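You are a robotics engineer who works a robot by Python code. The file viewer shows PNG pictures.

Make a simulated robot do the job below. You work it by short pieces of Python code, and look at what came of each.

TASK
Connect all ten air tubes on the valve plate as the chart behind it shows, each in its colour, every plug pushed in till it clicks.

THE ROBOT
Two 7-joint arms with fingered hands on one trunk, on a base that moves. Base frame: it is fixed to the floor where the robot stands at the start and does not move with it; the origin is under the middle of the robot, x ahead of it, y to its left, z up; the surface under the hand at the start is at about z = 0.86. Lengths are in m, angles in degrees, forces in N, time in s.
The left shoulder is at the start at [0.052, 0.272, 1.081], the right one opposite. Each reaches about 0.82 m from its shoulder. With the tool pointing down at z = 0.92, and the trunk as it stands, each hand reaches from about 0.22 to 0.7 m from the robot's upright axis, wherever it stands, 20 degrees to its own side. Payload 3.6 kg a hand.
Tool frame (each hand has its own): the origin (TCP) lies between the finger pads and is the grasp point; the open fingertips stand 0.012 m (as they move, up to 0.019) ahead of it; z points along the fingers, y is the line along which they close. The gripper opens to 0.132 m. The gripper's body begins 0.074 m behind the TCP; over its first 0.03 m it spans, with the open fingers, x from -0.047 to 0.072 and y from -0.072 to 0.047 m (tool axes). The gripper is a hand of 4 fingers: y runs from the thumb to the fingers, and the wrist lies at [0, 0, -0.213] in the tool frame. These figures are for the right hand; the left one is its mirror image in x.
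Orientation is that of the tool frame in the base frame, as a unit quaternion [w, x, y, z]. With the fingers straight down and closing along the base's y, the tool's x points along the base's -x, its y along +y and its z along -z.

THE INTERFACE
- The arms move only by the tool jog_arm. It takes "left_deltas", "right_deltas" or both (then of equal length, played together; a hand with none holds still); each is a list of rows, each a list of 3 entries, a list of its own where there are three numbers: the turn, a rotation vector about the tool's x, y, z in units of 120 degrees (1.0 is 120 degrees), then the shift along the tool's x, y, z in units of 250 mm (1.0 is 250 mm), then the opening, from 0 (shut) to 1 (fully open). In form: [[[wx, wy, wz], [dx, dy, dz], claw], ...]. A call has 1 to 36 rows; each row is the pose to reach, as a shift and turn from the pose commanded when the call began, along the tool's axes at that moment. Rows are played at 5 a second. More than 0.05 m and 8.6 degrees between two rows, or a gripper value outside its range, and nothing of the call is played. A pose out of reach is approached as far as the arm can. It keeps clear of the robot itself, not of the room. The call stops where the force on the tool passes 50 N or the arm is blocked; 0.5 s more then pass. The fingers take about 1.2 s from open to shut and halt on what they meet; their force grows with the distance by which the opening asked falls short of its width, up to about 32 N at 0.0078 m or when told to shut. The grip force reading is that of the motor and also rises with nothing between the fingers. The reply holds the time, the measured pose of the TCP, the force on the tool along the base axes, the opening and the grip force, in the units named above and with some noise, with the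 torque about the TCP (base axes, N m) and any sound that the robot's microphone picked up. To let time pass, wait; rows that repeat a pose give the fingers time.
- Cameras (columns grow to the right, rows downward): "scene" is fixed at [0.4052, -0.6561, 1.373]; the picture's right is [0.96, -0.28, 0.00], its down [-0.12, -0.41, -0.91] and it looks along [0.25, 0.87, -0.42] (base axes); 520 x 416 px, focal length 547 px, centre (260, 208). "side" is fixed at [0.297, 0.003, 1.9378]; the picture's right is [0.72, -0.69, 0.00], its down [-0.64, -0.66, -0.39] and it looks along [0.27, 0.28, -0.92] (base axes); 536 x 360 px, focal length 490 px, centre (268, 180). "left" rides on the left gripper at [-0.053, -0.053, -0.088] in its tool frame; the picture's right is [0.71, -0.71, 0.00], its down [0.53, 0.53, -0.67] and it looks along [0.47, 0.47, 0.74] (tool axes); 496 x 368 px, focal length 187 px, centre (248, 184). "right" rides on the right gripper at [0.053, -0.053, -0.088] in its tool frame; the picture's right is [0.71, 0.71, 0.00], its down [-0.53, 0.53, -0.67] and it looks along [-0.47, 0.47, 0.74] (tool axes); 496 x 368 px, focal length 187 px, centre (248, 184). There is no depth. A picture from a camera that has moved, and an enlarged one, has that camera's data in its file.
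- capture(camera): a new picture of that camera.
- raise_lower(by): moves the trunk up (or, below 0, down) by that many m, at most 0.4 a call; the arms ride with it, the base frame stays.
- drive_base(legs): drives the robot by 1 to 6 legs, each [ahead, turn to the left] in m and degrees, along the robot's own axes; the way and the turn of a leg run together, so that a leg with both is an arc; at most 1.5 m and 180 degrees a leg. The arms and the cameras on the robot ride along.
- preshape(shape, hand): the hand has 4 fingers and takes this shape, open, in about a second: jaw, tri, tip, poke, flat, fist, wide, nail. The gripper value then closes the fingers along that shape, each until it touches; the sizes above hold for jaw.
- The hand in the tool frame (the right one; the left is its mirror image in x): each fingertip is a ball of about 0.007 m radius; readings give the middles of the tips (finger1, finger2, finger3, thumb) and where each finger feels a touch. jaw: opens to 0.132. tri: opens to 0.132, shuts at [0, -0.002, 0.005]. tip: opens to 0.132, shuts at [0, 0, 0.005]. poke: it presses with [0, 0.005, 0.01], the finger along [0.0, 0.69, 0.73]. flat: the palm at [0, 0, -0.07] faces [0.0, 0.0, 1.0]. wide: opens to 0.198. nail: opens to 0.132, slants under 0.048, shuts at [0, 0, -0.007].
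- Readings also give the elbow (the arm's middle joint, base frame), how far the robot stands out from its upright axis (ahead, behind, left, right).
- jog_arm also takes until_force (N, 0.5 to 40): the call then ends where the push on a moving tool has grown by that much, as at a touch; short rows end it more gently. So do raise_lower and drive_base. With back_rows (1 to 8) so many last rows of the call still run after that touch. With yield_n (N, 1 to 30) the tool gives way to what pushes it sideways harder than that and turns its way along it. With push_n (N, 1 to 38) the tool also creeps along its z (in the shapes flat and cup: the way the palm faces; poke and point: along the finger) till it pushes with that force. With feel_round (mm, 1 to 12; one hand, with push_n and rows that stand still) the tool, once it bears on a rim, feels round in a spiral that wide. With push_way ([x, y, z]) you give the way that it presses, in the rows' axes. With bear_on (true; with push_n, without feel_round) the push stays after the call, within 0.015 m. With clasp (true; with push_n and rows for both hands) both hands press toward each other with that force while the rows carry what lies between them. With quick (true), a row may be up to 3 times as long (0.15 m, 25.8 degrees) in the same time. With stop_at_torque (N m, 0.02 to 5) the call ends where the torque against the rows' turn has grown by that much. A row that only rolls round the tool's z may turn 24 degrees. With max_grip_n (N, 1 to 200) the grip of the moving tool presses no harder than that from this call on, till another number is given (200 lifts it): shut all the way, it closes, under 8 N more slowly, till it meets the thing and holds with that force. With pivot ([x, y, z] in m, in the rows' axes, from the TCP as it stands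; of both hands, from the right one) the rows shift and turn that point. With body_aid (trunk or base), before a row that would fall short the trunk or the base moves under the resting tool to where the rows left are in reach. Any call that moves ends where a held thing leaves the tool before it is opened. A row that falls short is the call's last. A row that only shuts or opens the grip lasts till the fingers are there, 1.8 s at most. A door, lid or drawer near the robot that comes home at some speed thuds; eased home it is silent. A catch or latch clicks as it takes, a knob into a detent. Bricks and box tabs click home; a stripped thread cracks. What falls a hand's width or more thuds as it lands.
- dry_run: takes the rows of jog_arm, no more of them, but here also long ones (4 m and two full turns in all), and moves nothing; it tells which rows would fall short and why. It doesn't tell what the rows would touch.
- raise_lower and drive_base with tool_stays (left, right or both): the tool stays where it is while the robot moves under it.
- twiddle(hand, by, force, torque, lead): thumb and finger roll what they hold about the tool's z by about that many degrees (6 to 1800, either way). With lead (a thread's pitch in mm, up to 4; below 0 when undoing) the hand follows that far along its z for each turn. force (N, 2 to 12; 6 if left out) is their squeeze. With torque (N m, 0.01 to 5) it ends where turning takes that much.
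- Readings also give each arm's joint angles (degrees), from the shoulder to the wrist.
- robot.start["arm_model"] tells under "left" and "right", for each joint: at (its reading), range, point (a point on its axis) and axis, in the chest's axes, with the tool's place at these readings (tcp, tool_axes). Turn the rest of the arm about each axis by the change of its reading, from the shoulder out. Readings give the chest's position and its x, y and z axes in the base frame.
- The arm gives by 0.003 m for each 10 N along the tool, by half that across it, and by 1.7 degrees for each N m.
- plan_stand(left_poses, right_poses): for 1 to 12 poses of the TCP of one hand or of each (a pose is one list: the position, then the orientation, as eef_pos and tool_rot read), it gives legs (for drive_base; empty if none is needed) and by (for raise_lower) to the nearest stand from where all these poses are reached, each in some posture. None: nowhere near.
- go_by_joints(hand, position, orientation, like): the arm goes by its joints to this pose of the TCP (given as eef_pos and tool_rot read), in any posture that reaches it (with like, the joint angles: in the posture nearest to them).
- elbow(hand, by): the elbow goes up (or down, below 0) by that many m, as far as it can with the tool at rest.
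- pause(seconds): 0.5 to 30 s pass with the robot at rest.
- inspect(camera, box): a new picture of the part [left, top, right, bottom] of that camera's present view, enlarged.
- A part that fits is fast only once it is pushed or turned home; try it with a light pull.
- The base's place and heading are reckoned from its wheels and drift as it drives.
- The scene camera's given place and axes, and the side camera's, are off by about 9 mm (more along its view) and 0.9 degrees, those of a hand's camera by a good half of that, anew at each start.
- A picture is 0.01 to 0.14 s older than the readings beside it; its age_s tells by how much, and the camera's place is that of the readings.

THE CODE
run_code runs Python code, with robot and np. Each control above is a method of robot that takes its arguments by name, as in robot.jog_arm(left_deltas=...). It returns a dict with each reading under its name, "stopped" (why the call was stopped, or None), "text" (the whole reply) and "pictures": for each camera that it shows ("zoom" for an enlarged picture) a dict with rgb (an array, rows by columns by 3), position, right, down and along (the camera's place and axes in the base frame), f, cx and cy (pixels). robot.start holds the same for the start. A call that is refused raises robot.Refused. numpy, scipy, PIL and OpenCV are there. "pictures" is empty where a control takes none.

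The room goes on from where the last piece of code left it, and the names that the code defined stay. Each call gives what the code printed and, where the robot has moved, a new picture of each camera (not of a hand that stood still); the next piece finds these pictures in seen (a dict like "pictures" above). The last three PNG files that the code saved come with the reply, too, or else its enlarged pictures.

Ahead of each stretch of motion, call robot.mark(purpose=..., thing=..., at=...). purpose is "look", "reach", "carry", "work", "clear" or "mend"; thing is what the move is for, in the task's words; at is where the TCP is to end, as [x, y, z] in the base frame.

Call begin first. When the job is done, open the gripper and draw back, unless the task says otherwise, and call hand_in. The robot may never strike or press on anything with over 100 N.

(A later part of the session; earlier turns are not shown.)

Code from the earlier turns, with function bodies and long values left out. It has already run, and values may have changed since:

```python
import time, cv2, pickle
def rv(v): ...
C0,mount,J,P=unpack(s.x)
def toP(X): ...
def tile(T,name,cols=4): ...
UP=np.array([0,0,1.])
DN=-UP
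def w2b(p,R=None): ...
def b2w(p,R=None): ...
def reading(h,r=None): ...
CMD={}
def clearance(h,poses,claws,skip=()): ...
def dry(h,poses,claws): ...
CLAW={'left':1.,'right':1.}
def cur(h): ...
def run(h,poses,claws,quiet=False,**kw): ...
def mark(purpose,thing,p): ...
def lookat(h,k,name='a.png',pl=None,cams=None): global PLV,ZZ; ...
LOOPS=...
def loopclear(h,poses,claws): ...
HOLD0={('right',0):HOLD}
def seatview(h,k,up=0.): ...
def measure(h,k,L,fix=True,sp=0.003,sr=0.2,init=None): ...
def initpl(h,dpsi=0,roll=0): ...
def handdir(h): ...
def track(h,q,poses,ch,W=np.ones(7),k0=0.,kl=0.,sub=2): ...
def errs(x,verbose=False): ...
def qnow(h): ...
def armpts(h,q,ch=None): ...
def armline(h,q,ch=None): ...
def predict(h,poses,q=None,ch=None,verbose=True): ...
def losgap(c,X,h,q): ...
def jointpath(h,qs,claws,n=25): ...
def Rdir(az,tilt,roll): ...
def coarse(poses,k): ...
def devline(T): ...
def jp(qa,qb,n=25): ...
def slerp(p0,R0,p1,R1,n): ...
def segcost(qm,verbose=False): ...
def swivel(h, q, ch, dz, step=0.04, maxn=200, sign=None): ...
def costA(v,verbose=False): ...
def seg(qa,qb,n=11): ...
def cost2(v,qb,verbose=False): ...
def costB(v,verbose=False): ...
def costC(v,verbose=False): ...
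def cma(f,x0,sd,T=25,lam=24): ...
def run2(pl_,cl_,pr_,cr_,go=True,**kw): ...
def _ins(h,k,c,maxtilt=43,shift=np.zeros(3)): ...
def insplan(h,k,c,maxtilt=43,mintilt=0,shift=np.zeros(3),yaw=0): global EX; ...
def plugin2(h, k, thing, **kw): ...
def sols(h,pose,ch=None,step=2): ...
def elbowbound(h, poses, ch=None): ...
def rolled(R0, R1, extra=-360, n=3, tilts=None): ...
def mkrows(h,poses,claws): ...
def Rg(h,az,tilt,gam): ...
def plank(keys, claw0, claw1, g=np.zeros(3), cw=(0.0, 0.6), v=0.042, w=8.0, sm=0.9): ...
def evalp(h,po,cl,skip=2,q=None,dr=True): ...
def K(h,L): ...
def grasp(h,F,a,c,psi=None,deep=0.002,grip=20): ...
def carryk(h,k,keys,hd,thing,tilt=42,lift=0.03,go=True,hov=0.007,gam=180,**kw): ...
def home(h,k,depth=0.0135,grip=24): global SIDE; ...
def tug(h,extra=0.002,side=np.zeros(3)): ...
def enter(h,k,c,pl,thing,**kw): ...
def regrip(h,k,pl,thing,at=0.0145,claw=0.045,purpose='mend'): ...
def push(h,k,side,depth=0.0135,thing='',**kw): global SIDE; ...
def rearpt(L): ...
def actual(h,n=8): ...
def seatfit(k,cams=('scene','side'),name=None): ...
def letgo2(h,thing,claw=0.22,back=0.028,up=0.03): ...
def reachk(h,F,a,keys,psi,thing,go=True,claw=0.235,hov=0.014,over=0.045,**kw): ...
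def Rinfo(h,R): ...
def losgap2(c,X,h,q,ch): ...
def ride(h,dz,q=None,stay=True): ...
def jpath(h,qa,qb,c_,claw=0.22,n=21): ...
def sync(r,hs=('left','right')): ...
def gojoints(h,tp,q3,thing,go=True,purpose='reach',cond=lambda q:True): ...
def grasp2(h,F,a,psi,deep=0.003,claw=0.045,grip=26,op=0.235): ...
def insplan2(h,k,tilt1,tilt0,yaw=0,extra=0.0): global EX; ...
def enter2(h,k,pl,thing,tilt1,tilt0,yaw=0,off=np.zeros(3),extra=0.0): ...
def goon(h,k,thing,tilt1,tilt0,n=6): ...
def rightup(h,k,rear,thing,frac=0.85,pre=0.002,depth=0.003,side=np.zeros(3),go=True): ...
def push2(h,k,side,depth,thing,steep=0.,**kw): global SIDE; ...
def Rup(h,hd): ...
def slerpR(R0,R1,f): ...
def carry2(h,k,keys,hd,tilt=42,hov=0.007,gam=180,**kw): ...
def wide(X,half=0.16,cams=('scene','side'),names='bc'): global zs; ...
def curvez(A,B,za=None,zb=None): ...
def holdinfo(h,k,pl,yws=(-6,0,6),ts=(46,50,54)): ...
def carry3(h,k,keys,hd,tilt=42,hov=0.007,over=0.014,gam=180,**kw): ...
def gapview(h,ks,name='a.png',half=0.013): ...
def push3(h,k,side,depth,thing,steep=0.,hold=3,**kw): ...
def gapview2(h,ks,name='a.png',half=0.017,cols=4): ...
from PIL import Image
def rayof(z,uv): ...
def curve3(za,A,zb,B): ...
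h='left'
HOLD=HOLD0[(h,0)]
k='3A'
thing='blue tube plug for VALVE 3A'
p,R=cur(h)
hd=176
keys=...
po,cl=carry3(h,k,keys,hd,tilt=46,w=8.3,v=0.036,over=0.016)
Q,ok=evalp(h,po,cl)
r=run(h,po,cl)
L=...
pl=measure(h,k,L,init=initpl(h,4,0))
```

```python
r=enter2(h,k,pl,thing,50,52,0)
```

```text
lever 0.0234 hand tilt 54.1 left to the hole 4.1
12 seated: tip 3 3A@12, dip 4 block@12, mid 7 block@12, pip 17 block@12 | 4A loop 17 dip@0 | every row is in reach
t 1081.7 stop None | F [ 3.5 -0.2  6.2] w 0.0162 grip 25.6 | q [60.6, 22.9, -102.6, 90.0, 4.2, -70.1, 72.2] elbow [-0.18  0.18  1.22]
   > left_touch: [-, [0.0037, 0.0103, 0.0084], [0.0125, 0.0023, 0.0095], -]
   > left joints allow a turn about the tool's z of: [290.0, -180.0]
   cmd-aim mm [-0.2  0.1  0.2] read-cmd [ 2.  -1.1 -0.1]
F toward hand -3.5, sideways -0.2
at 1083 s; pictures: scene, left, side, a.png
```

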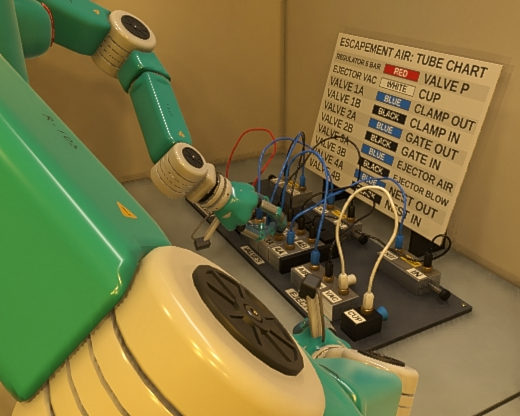

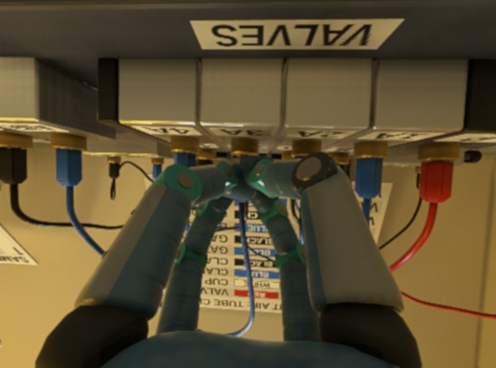

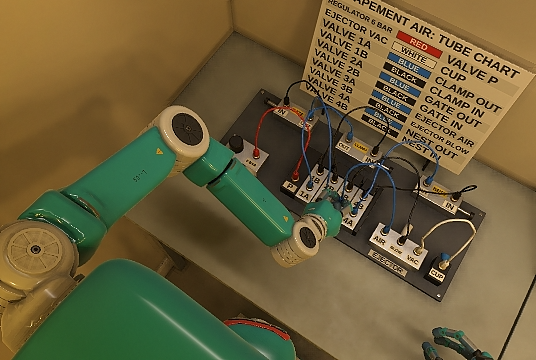

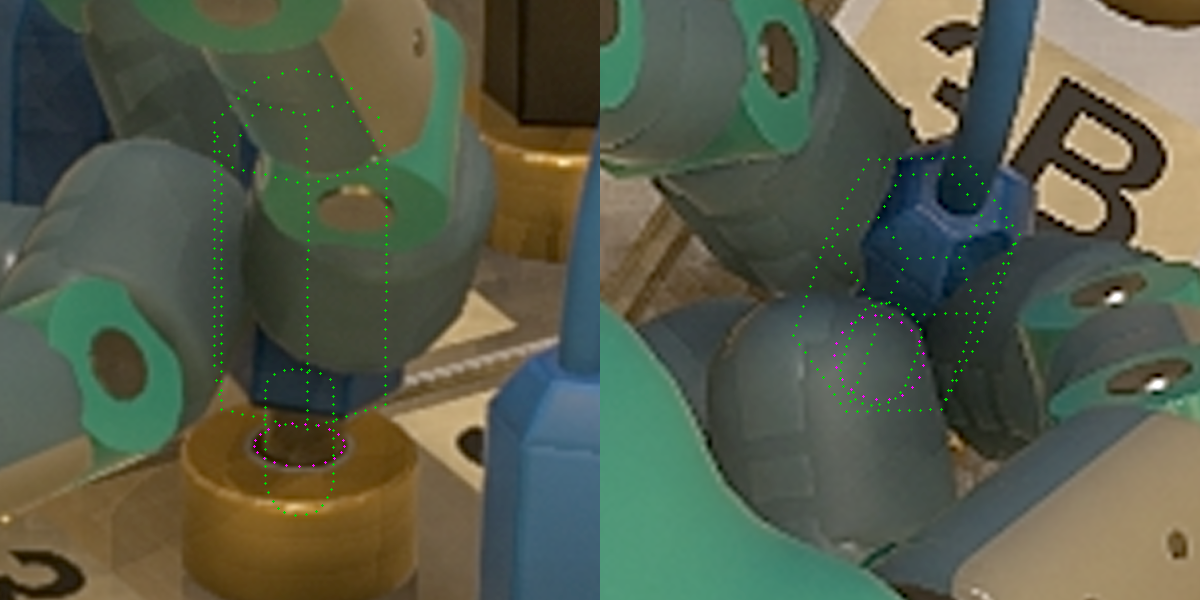

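```python
CLAW[h]=0; r=push3(h,k,0.0004*handdir(h),0.013,thing,0,max_grip_n=200); print([l for l in r['text'].split('\n') if 'hear' in l.lower()]); seatview(h,k,0.010)
```

```text
t 1085.9 stop None | F [ 0.9  1.1 24.2] w 0.0129 grip 31.9 | q [60.4, 22.2, -103.4, 88.4, 2.8, -69.5, 73.6] elbow [-0.19  0.18  1.22]
   > left_mean force: [0.44, 1.51, 23.73]
   > left_touch: [-, [0.004, 0.0097, 0.0083], [0.0114, 0.0028, 0.0082], -]
   > right_mean force: [0.09, 0.14, 0.14]
   > left joints allow a turn about the tool's z of: [290.0, -180.0]
   cmd-aim mm [ 0.3  0.1 -0.2] read-cmd [ 2.3 -1.4 12.9]
   tips [[0.0168, -0.0008, -0.0161], [0.0003, 0.0121, 0.0036], [0.0127, -0.0007, 0.0044], [0.0004, 0.0015, -0.0046]] F toward hand -0.7
[]
at 1086 s; pictures: scene, left, side, a.png
```

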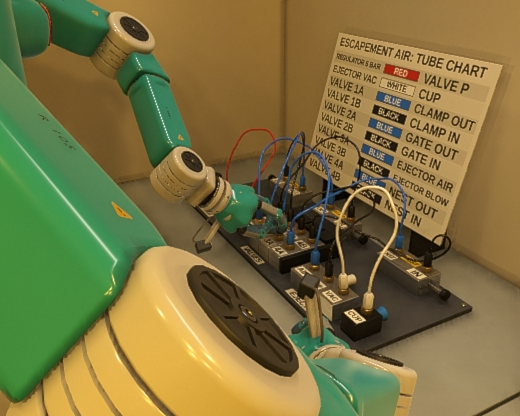

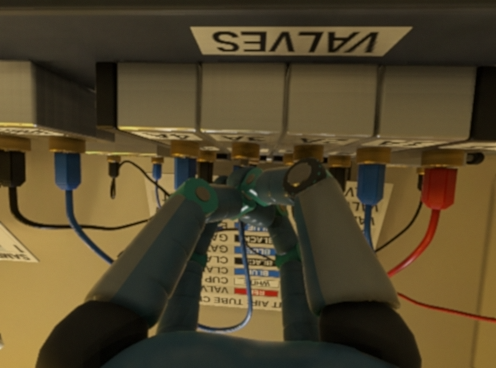

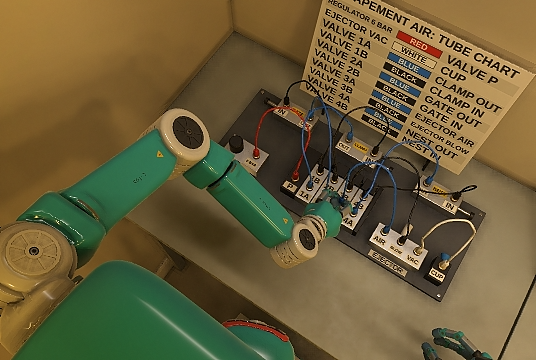

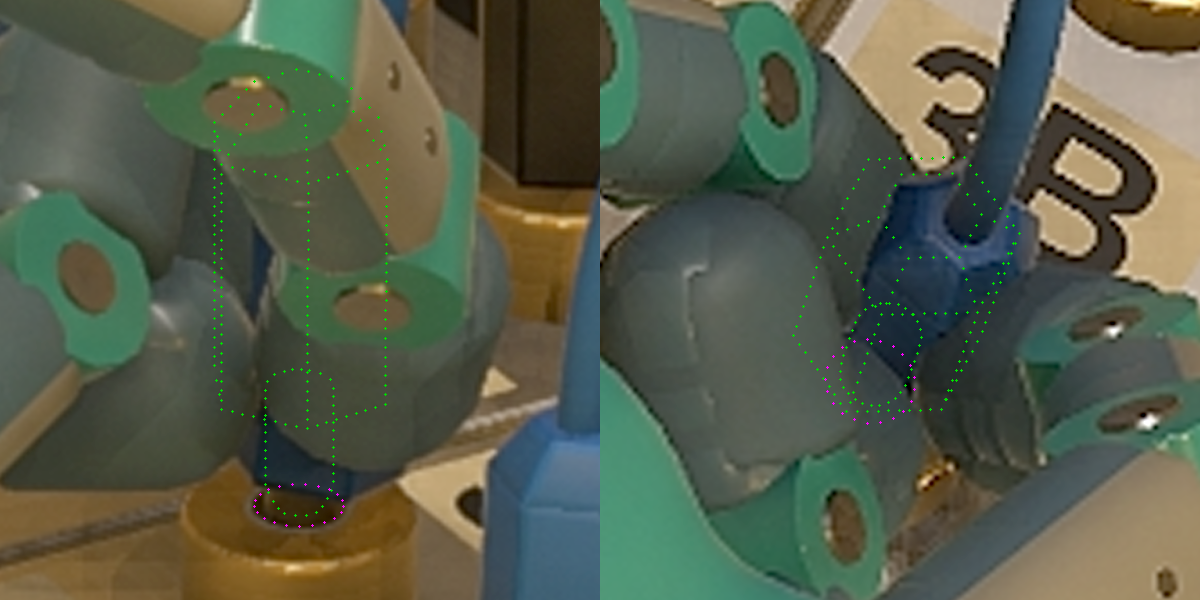

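```python
print(r['text'][:1500])
pl0=(P[k]+0.003*UP,DN.copy(),pl[2]); lookat(h,k,pl=pl0)
```

```text
time_s: 1085.9
left_eef_pos: [0.6552, 0.1689, 0.9237]
left_tool_rot: [0.157, 0.8, 0.413, 0.406]
left_wrist_force: [0.6, 1.3, 24.2]
left_mean force: [0.44, 1.51, 23.73]
left_torque: [0.1, -0.31, 0.04]
left_width: 0.0129
left_gripper_force: 31.9
left_shape: jaw
left_fingertips: [[0.0168, -0.0008, -0.0161], [0.0003, 0.0121, 0.0036], [0.0127, -0.0007, 0.0044], [0.0004, 0.0015, -0.0046]]
left_touch: [-, [0.004, 0.0097, 0.0083], [0.0114, 0.0028, 0.0082], -]
left_joint angles: [60.4, 22.2, -103.4, 88.4, 2.8, -69.5, 73.6]
left_elbow: [0.4329, 0.3821, 1.2185]
right_eef_pos: [0.5737, -0.1587, 0.934]
right_tool_rot: [-0.486, 0.78, 0.345, 0.192]
right_wrist_force: [0.4, 0.2, 0.6]
right_mean force: [0.09, 0.14, 0.14]
right_torque: [0.0, 0.02, 0.0]
right_width: 0.0293
right_gripper_force: 0.0
right_shape: jaw
right_fingertips: [[0.0222, -0.0001, 0.0055], [0.0007, 0.0216, 0.0066], [-0.0222, 0.0001, 0.0051], [0.0, -0.0222, 0.005]]
right_joint angles: [25.3, 60.3, -66.7, 87.3, 150.4, -40.0, 18.9]
right_elbow: [0.4114, -0.4905, 1.2191]
left joints allow a turn about the tool's z of: [290.0, -180.0]
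trunk travel left (down, up): [-0.641, 0.035]
robot x, y, heading: [0.1819, 0.0111, 9.5]
stands out: [0.513, 0.261, 0.398, 0.598]
chest position: [0.1806, 0.0085, 1.3651]
chest axes: [[0.9871, 0.1601, 0.0007], [-0.1601, 0.9871, 0.0001], [-0.0007, -0.0002, 1.0]]
at 1086 s; pictures: a.png
```

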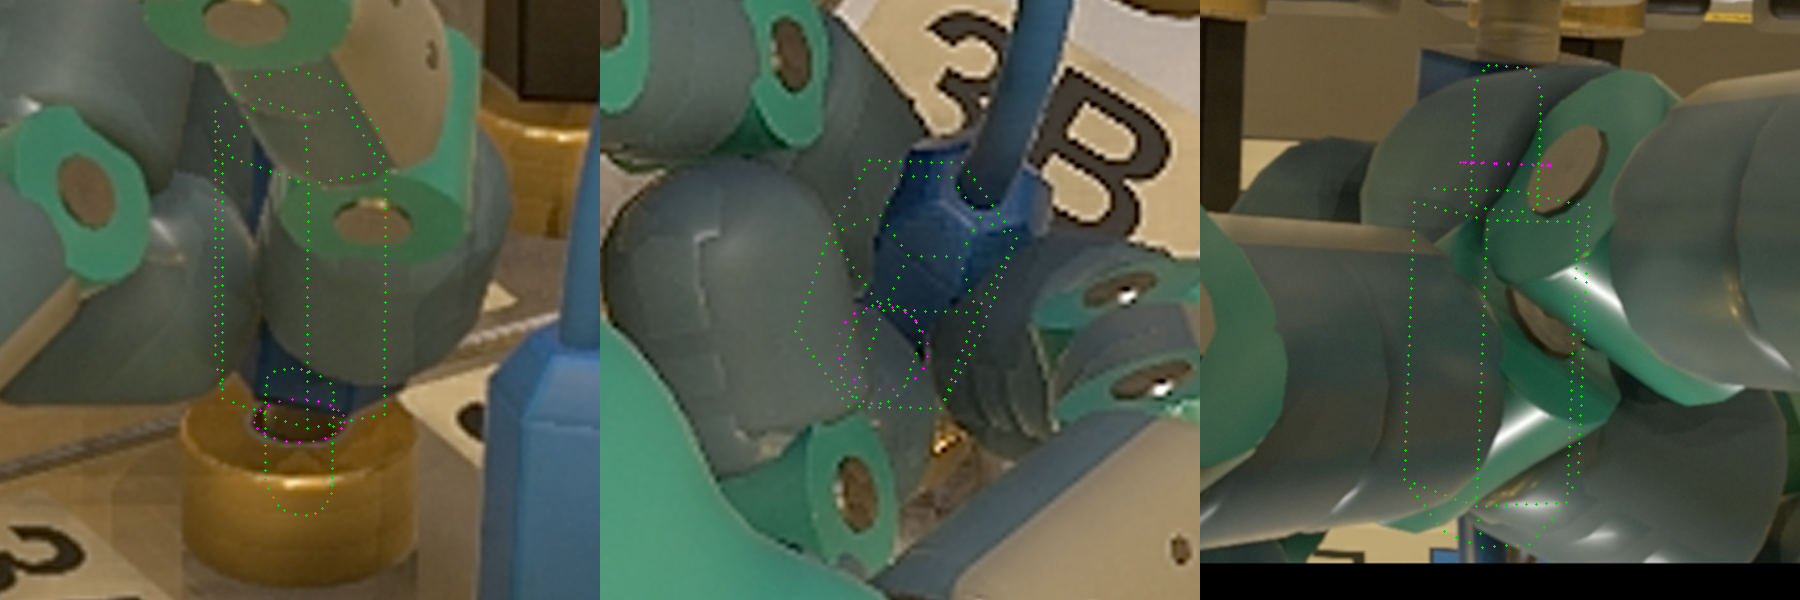

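```python
L=[('front',(262,399)),('front',(300,405)),('front',(350,412)),('front',(398,396)),('sil',(405,386)),
   ('rearc',(988,188)),('sil',(874,250)),('sil',(1049,200)),
   ('pinsil',(1477,30)),('pinsil',(1560,30)),('front',(1425,53)),('front',(1470,56)),('sil',(1420,80)),('sil',(1419,105))]
pl1=measure(h,k,L,init=pl0,sp=0.004,sr=0.3)
pa,Ra=actual(h); print(toP(pa).round(4),Rinfo(h,Ra),'| cmd',toP(cur(h)[0]).round(4),Rinfo(h,cur(h)[1]),'| read',toP(b2w(*reading(h))[0]).round(4),Rinfo(h,b2w(*reading(h))[1]))
```

```text
no ports
res [ 1.   0.3 -1.8 -0.2  1.   1.  -2.6  2.2 -2.4  0.6  0.8 -1.9  0.2  0.8
  0.4 -0.1  2.3  1.   2.   0.3  0.1] tip sd mm [0.9 0.4 0.3]
tip - port mm [  0.6   1.2 -13.7] axis [-0.174  0.116 -0.978]
[-0.0078 -0.0766  0.9201] [ -6.  52. 177.] | cmd [-0.0124 -0.0761  0.91  ] [ -6.  50. 177.] | read [-0.0101 -0.0775  0.923 ] [ -6.  51. 177.]
at 1086 s; pictures: a.png
```

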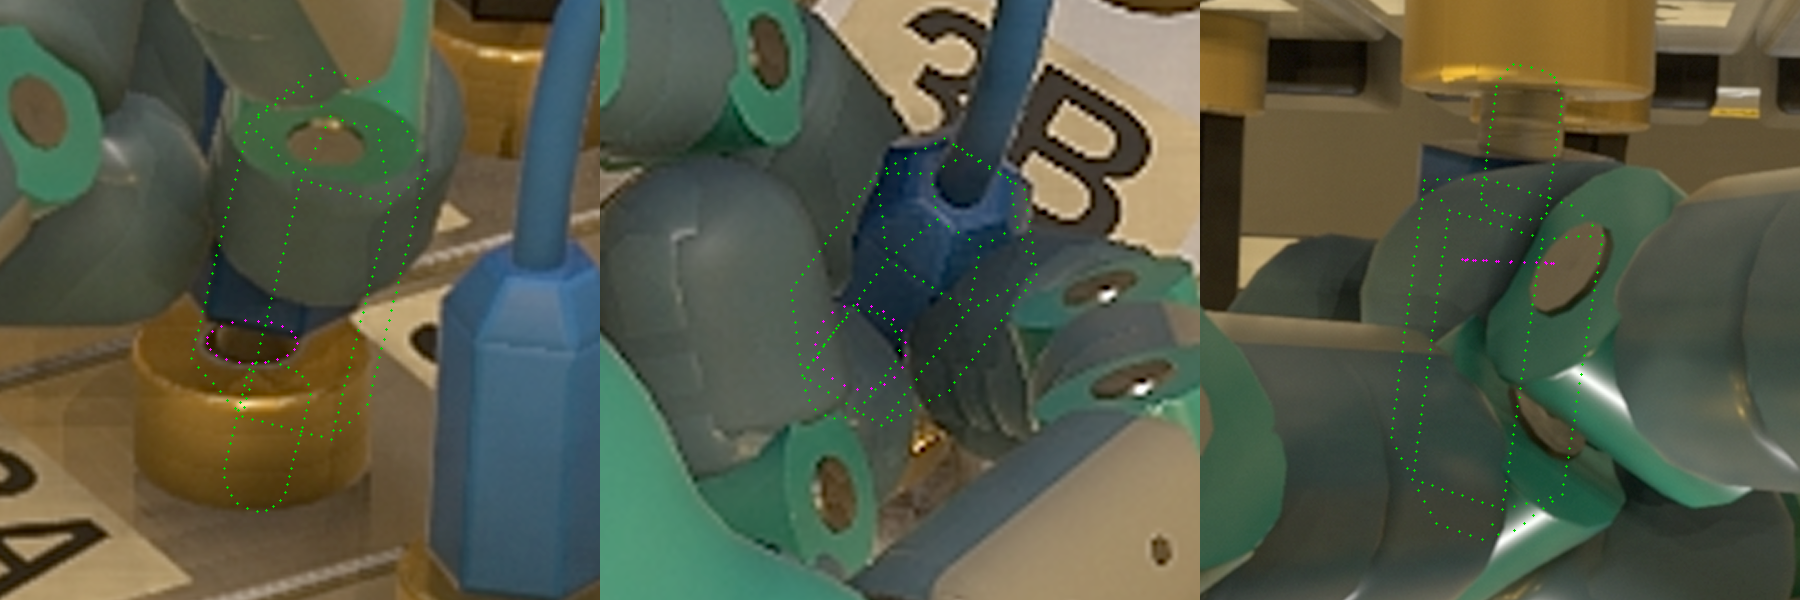

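```python
keep=CMD[h]; CMD[h]=w2b(pa,Ra)
try: lookat(h,k,pl=pl0)
finally: CMD[h]=keep
```

```text
at 1086 s; pictures: a.png
```

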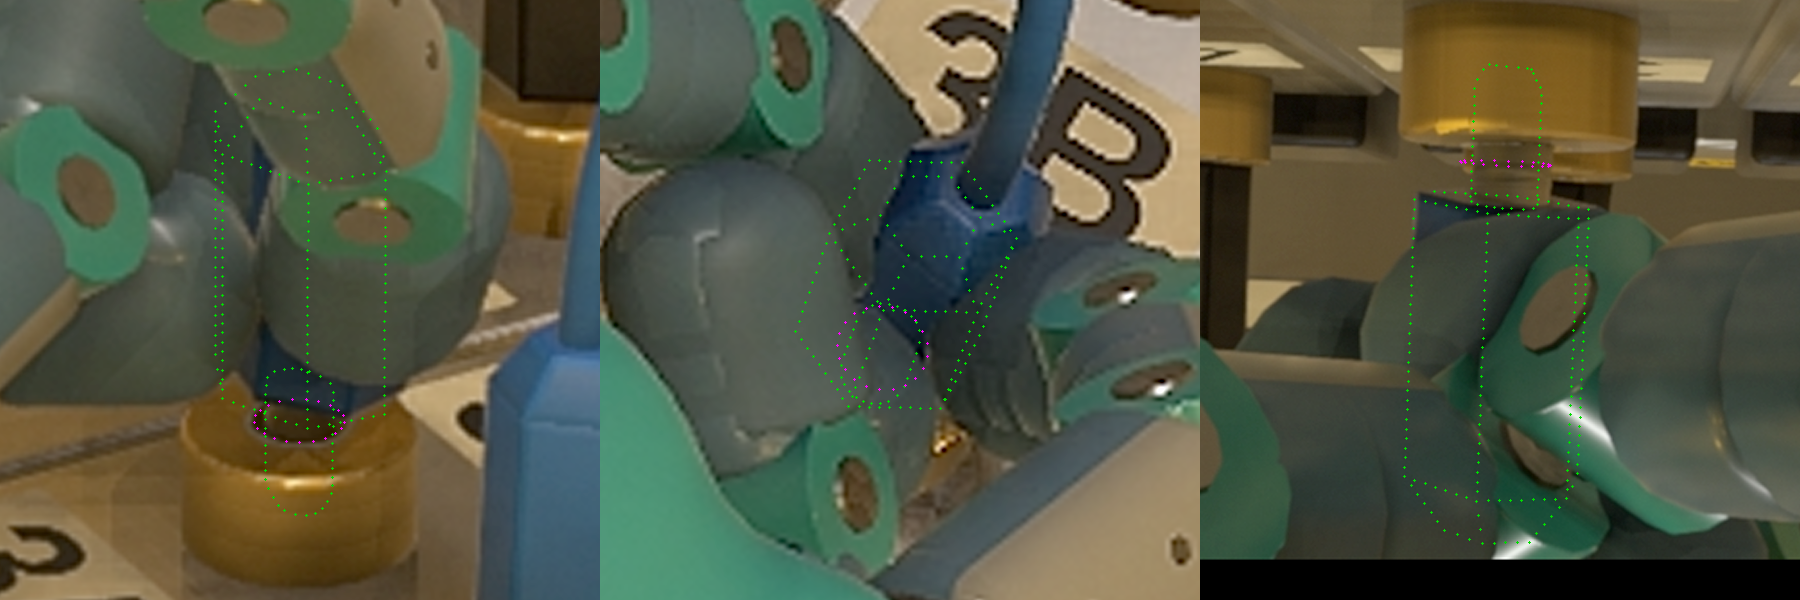

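```python
sh=lambda x,y:(x-12,y+16)
L=[('front',(262,399)),('front',(300,405)),('front',(350,412)),('front',(398,396)),('sil',(405,386)),
   ('rearc',(988,188)),('sil',(874,250)),('sil',(1049,200)),
   ('pinsil',sh(1475,150)),('pinsil',sh(1553,150)),('pinsil',sh(1473,185)),('pinsil',sh(1551,190)),('front',sh(1422,193)),('front',sh(1605,212)),('sil',sh(1420,205)),('sil',sh(1418,235))]
pl1=measure(h,k,L,fix=False,init=pl0,sp=0.004,sr=0.3)
```

```text
res [ 0.4 -0.1 -2.4 -0.6  0.6  0.5  0.1 -0.1  0.3  0.   0.1 -2.5  0.1  0.6
  0.2  0.4  0.4 -0.2 -0.4 -0.2  0.1 -0.2 -0.3] tip sd mm [0.4 0.2 0.2]
tip - port mm [-0.6  0.5 -6. ] axis [-0.122  0.091 -0.988]
at 1086 s; pictures: a.png
```

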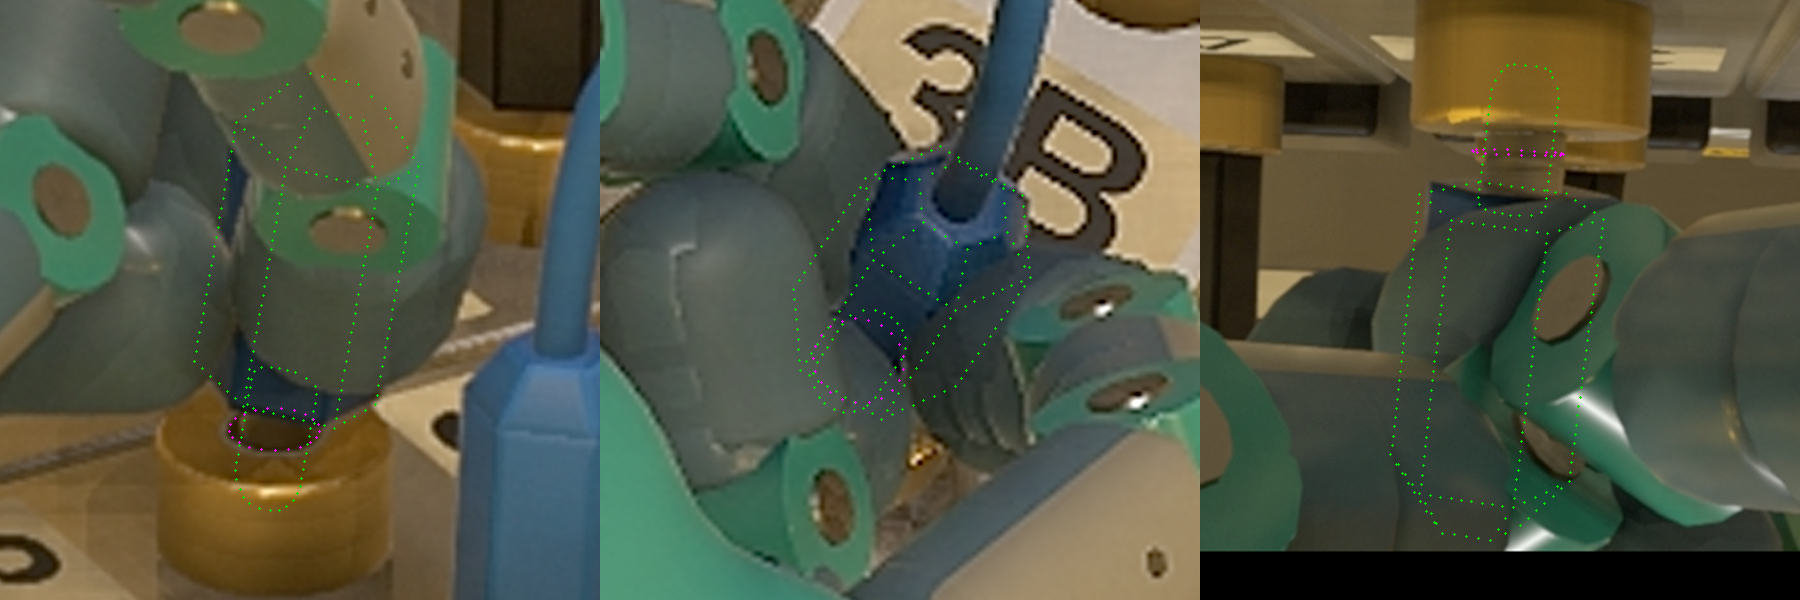

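```python
p,R=cur(h); g=Ra.T@(P[k]-0.002*UP-pa); c0=p+R@g; ax=np.cross(pl1[1],DN); ax/=np.linalg.norm(ax); po=[]
for i in range(1,7):
    R_=rv(ax*np.radians(5.5*i/6))@R; po.append((c0-R_@g-0.002*max(0,i-2)/4*UP,R_))
po+=[po[-1]]*3; print(Rinfo(h,po[-1][1]),dry(h,po,[0]*len(po))[:100])
mark('work',thing,po[-1][0]); r=run(h,po,[0]*len(po),until_force=8); print(r[h+'_fingertips'],[l for l in r['text'].split('\n') if 'hear' in l.lower()]); seatview(h,k,0.010)
```

```text
[ -8.  55. 173.] every row is in reach
t 1087.9 stop None | F [ 1.5  1.5 19.5] w 0.0127 grip 31.9 | q [57.5, 22.2, -104.1, 87.6, -5.6, -70.1, 78.5] elbow [-0.2   0.19  1.21]
   > left_mean force: [0.71, 0.83, 19.69]
   > left_touch: [-, [0.0045, 0.01, 0.0091], [0.0119, 0.0036, 0.0084], -]
   > right_mean force: [-0.01, 0.34, 0.18]
   > left joints allow a turn about the tool's z of: [290.0, -170.0]
   > heard: snap
   cmd-aim mm [ 0.  -0.  -0.1] read-cmd [ 1.9 -1.2  9.6]
[[0.0168, -0.0008, -0.0161], [0.0003, 0.0121, 0.0036], [0.0127, -0.0007, 0.0044], [0.0004, 0.0015, -0.0046]] ['heard: snap']
at 1088 s; pictures: scene, left, side, a.png
```

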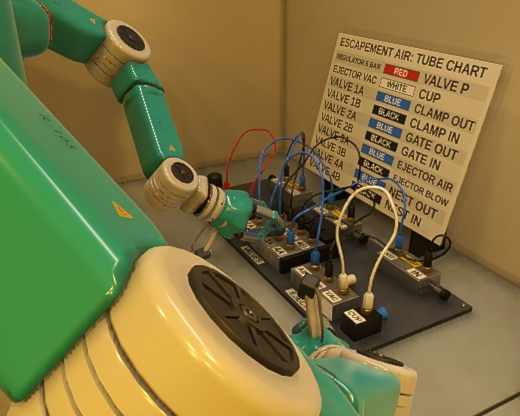

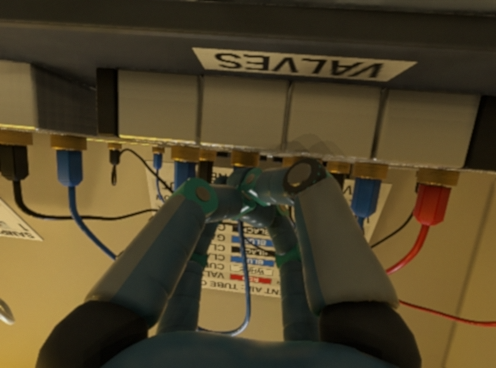

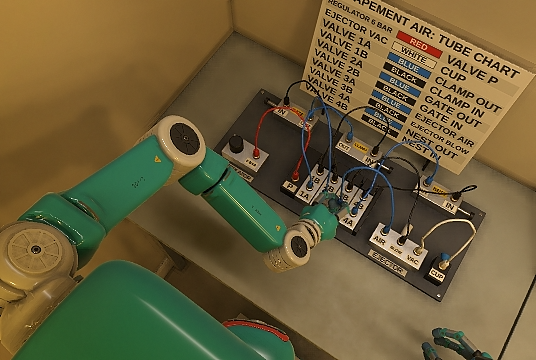

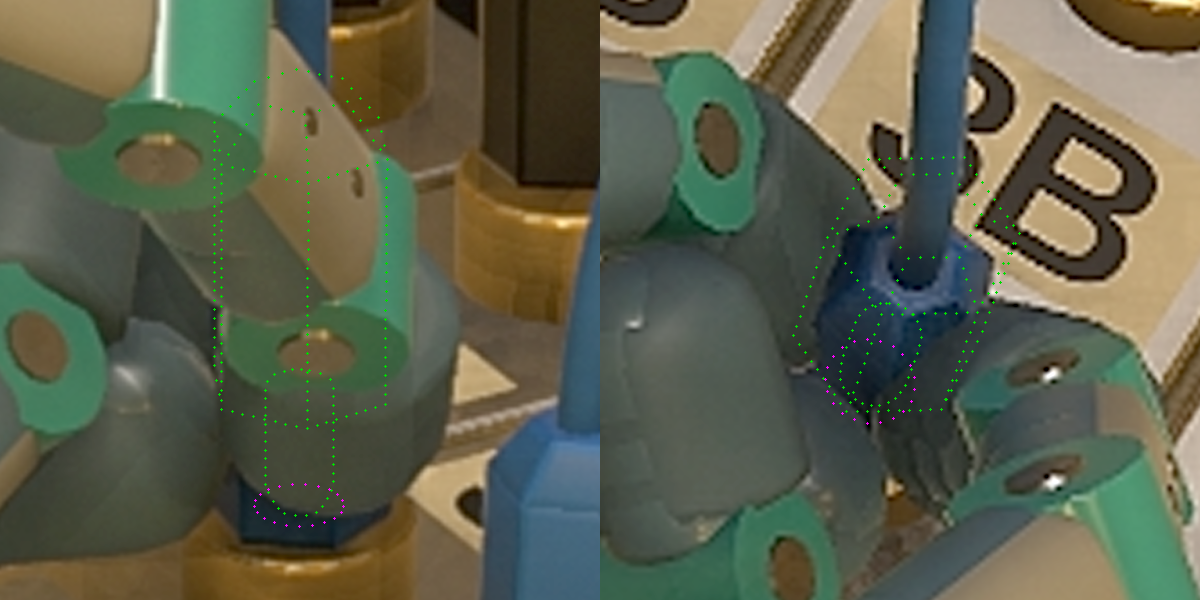

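```python
p,R=cur(h); hdv=handdir(h); d=0.0085; p1=p+d*UP; ax=np.cross(R[:,2],DN); ax/=np.linalg.norm(ax); Rs=lambda t:rv(ax*np.radians(t))@R
po=[(p+0.6*d*UP,R),(p1,R),(p1,R),(p1+0.004*UP+0.001*hdv,R),(p1+0.010*UP+0.009*hdv,Rs(1)),(p1+0.016*UP+0.022*hdv,Rs(2)),(p1+0.019*UP+0.03*hdv,Rs(3))]
cl=[0,0,0.17,0.18,0.2,0.2,0.2]
print(clearance(h,po[2:],cl[2:],skip=(k,)),'|',loopclear(h,po,cl),dry(h,po,cl)[:60])
mark('clear',thing,po[-1][0]); r=run(h,po,cl); print(r[h+'_fingertips'])
gapview2(h,['AIR','4A','3A','2A','1A','P','BLOW','REG'],'b.png'); seatfit('3A',name='a.png');
```

```text
dip -7 block@0, tip -6 block@0, mid 2 block@0, pip 15 block@0 | 4A loop 14 dip@2 every row is in reach
t 1090.3 stop None | F [0.2 0.7 0.1] w 0.0264 grip 0.0 | q [59.1, 25.7, -103.8, 98.5, -0.6, -75.1, 76.4] elbow [-0.19  0.2   1.22]
   > left joints allow a turn about the tool's z of: [300.0, -180.0]
   cmd-aim mm [-0.1 -0.1  0.1] read-cmd [-0.7  0.4 -0.5]
[[-0.02, -0.0003, 0.005], [0.0007, 0.0197, 0.0052], [0.0202, -0.0006, 0.0048], [-0.0002, -0.0211, 0.0047]]
cam above ports mm 20.0
3A height mm -0.53 lean deg [-0.3 -0.4] off [0.17 0.11] score 0.50
at 1090 s; pictures: scene, left, side, b.png, a.png
```

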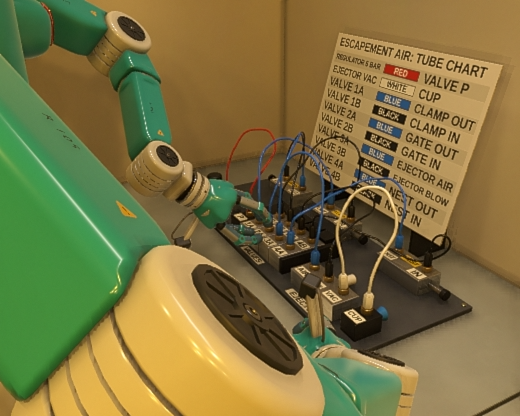

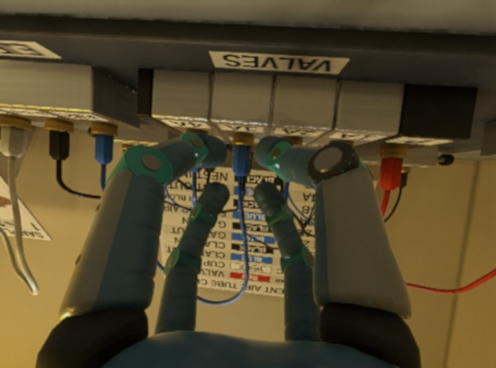

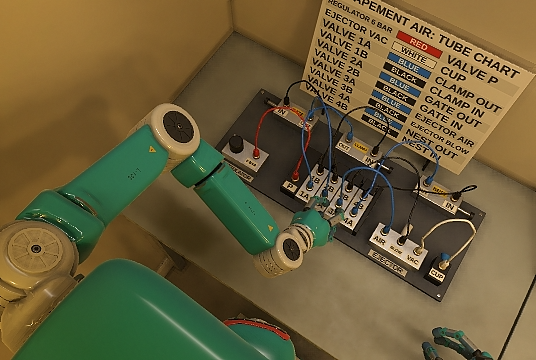

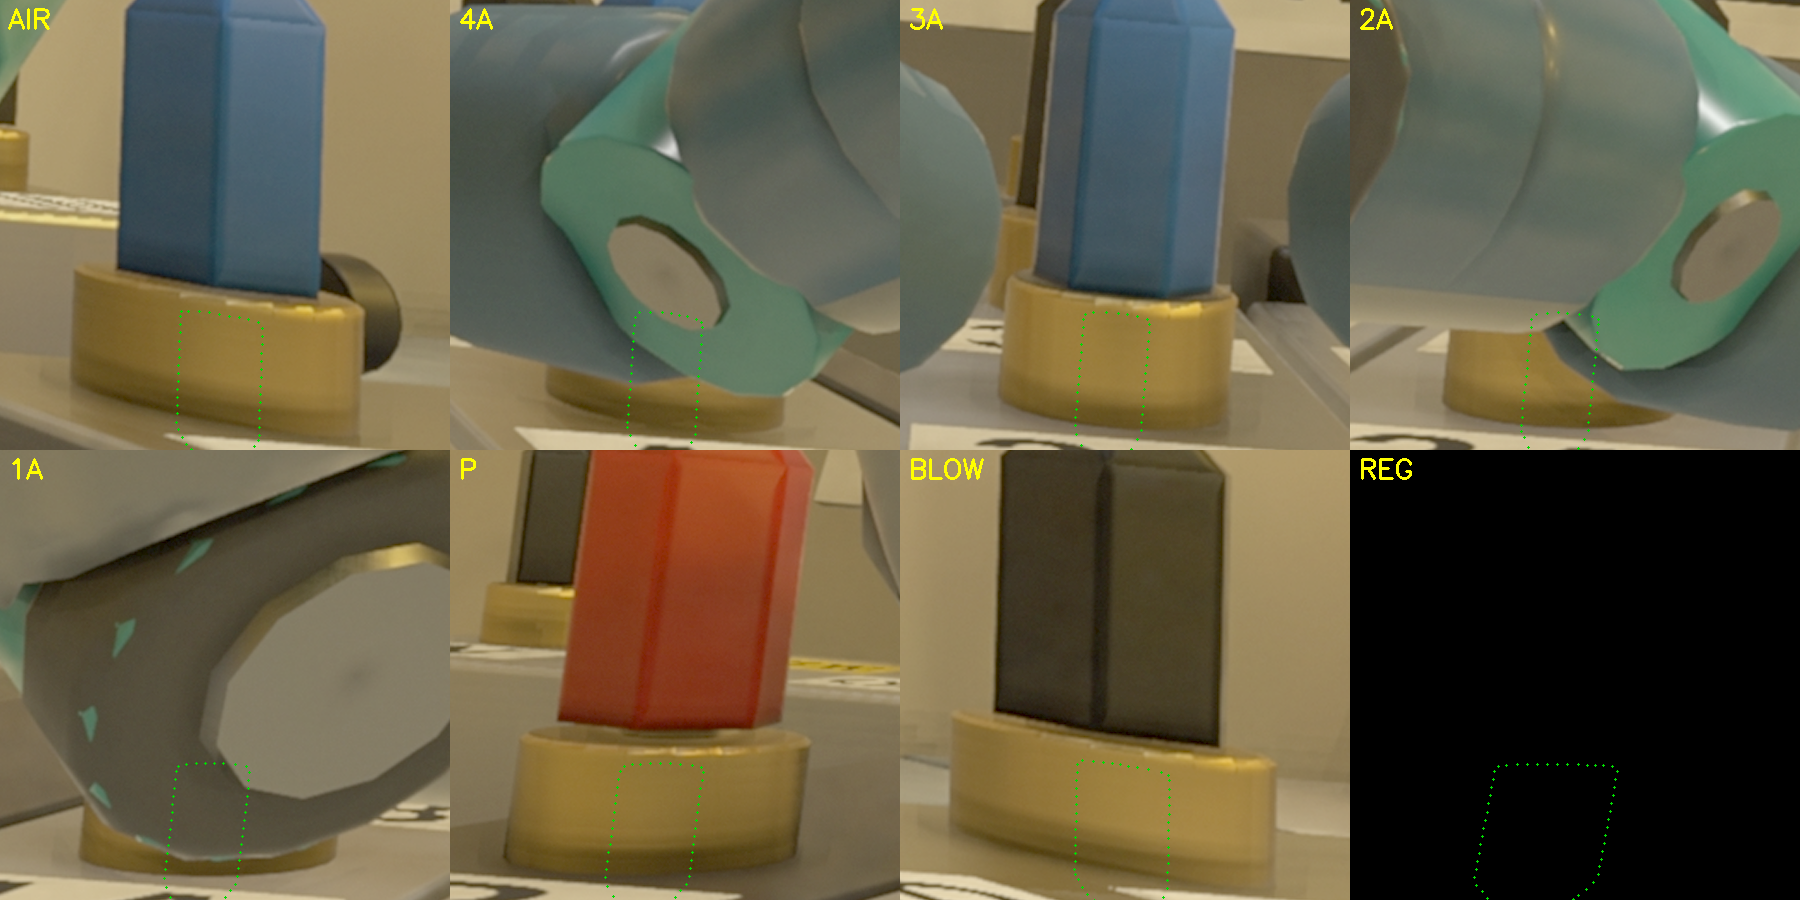

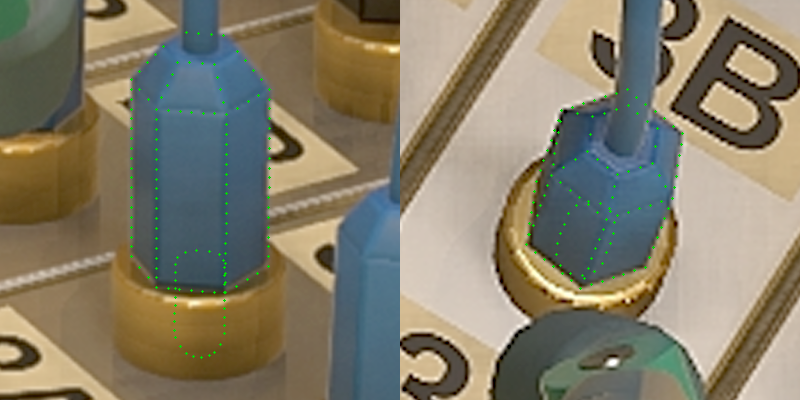

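```python
T=[]; ks=list(P.keys()); print(ks)
for kk in ks:
    t=seatfit(kk)
    for im in t:
        im=np.ascontiguousarray(np.array(Image.fromarray(np.asarray(im)).resize((225,225),Image.LANCZOS))); cv2.putText(im,kk,(4,18),0,0.6,(255,255,0),2); T.append(im)
tile(T,'a.png',8)
```

```text
['REG', 'GIN', 'GOUT', 'COUT', 'CIN', 'NOUT', 'NIN', 'P', '1A', '2A', '3A', '4A', '1B', '2B', '3B', '4B', 'AIR', 'BLOW', 'VAC', 'CUP', 'L1n', 'L2n', 'L3n', 'L4n', 'L5n', 'F1r', 'F2r', 'F3r', 'F4r', 'F5r']
REG height mm -0.37 lean deg [-0.9 -1.4] off [0.13 0.17] score 0.36
GIN height mm -0.09 lean deg [0.3 0.6] off [0.27 0.29] score 0.50
GOUT height mm -1.13 lean deg [ 0.1 -0. ] off [ 0.15 -0.04] score 0.40
COUT height mm 0.53 lean deg [ 0.7 -2.3] off [-0.07 -0.03] score 0.40
CIN height mm 0.24 lean deg [-1.4 -1.3] off [ 0.12 -0.06] score 0.50
NOUT height mm -1.01 lean deg [-1.4 -0.3] off [-0.32 -0.05] score 0.41
NIN height mm -0.19 lean deg [-0.6 -1.2] off [0.46 0.03] score 0.44
P height mm 0.60 lean deg [0.4 0.6] off [ 0.08 -0.11] score 0.37
1A height mm -3.56 lean deg [1.2 0.5] off [1.02 0.29] score 0.39
2A height mm 0.05 lean deg [ 1.  -0.5] off [0.17 0.13] score 0.42
3A height mm -0.57 lean deg [-0.3 -0.4] off [0.19 0.1 ] score 0.50
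4A height mm 0.10 lean deg [ 2.3 -0.6] off [0.14 0.05] score 0.49
1B height mm -0.13 lean deg [0.7 0.7] off [0.35 0.01] score 0.44
2B height mm 0.72 lean deg [-0.9  1. ] off [0.41 0.19] score 0.45
3B height mm 0.22 lean deg [ 1.3 -1.6] off [0.29 0.03] score 0.45
4B height mm -1.08 lean deg [-2.2 -1.2] off [0.62 0.04] score 0.44
AIR height mm 0.14 lean deg [ 0.9 -1. ] off [-0.04  0.03] score 0.50
BLOW height mm -1.19 lean deg [-0.  -0.5] off [0.41 0.01] score 0.50
VAC height mm 0.39 lean deg [-3.5 -0.1] off [-0.33  0.12] score 0.39
CUP height mm -0.03 lean deg [ 1.9 -0.4] off [0.01 0.03] score 0.50
L1n height mm -2.90 lean deg [-0.5 -6.8] off [ 0.02 -0.03] score 0.15
L2n height mm 3.28 lean deg [-12.5 -13.8] off [-0.05  0.03] score 0.12
L3n height mm -12.05 lean deg [  9.5 -24.4] off [-0.02  0.03] score 0.18
L4n height mm 3.07 lean deg [-7.1  3.4] off [0.02 0.03] score 0.12
L5n height mm -9.11 lean deg [-11.5   0.6] off [-0.05  0.  ] score 0.18
F1r height mm 3.45 lean deg [11.2  0.7] off [0.16 0.03] score 0.12
F2r height mm 8.18 lean deg [-12.4   3.6] off [ 0.04 -0.1 ] score 0.13
F3r height mm 3.99 lean deg [-6.9 -6.3] off [0.01 0.02] score 0.12
F4r height mm 0.18 lean deg [0.3 1.5] off [0.   0.02] score 0.14
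F5r height mm 1.07 lean deg [-7.9 -5.5] off [0.25 0.03] score 0.17
at 1090 s; pictures: a.png
```

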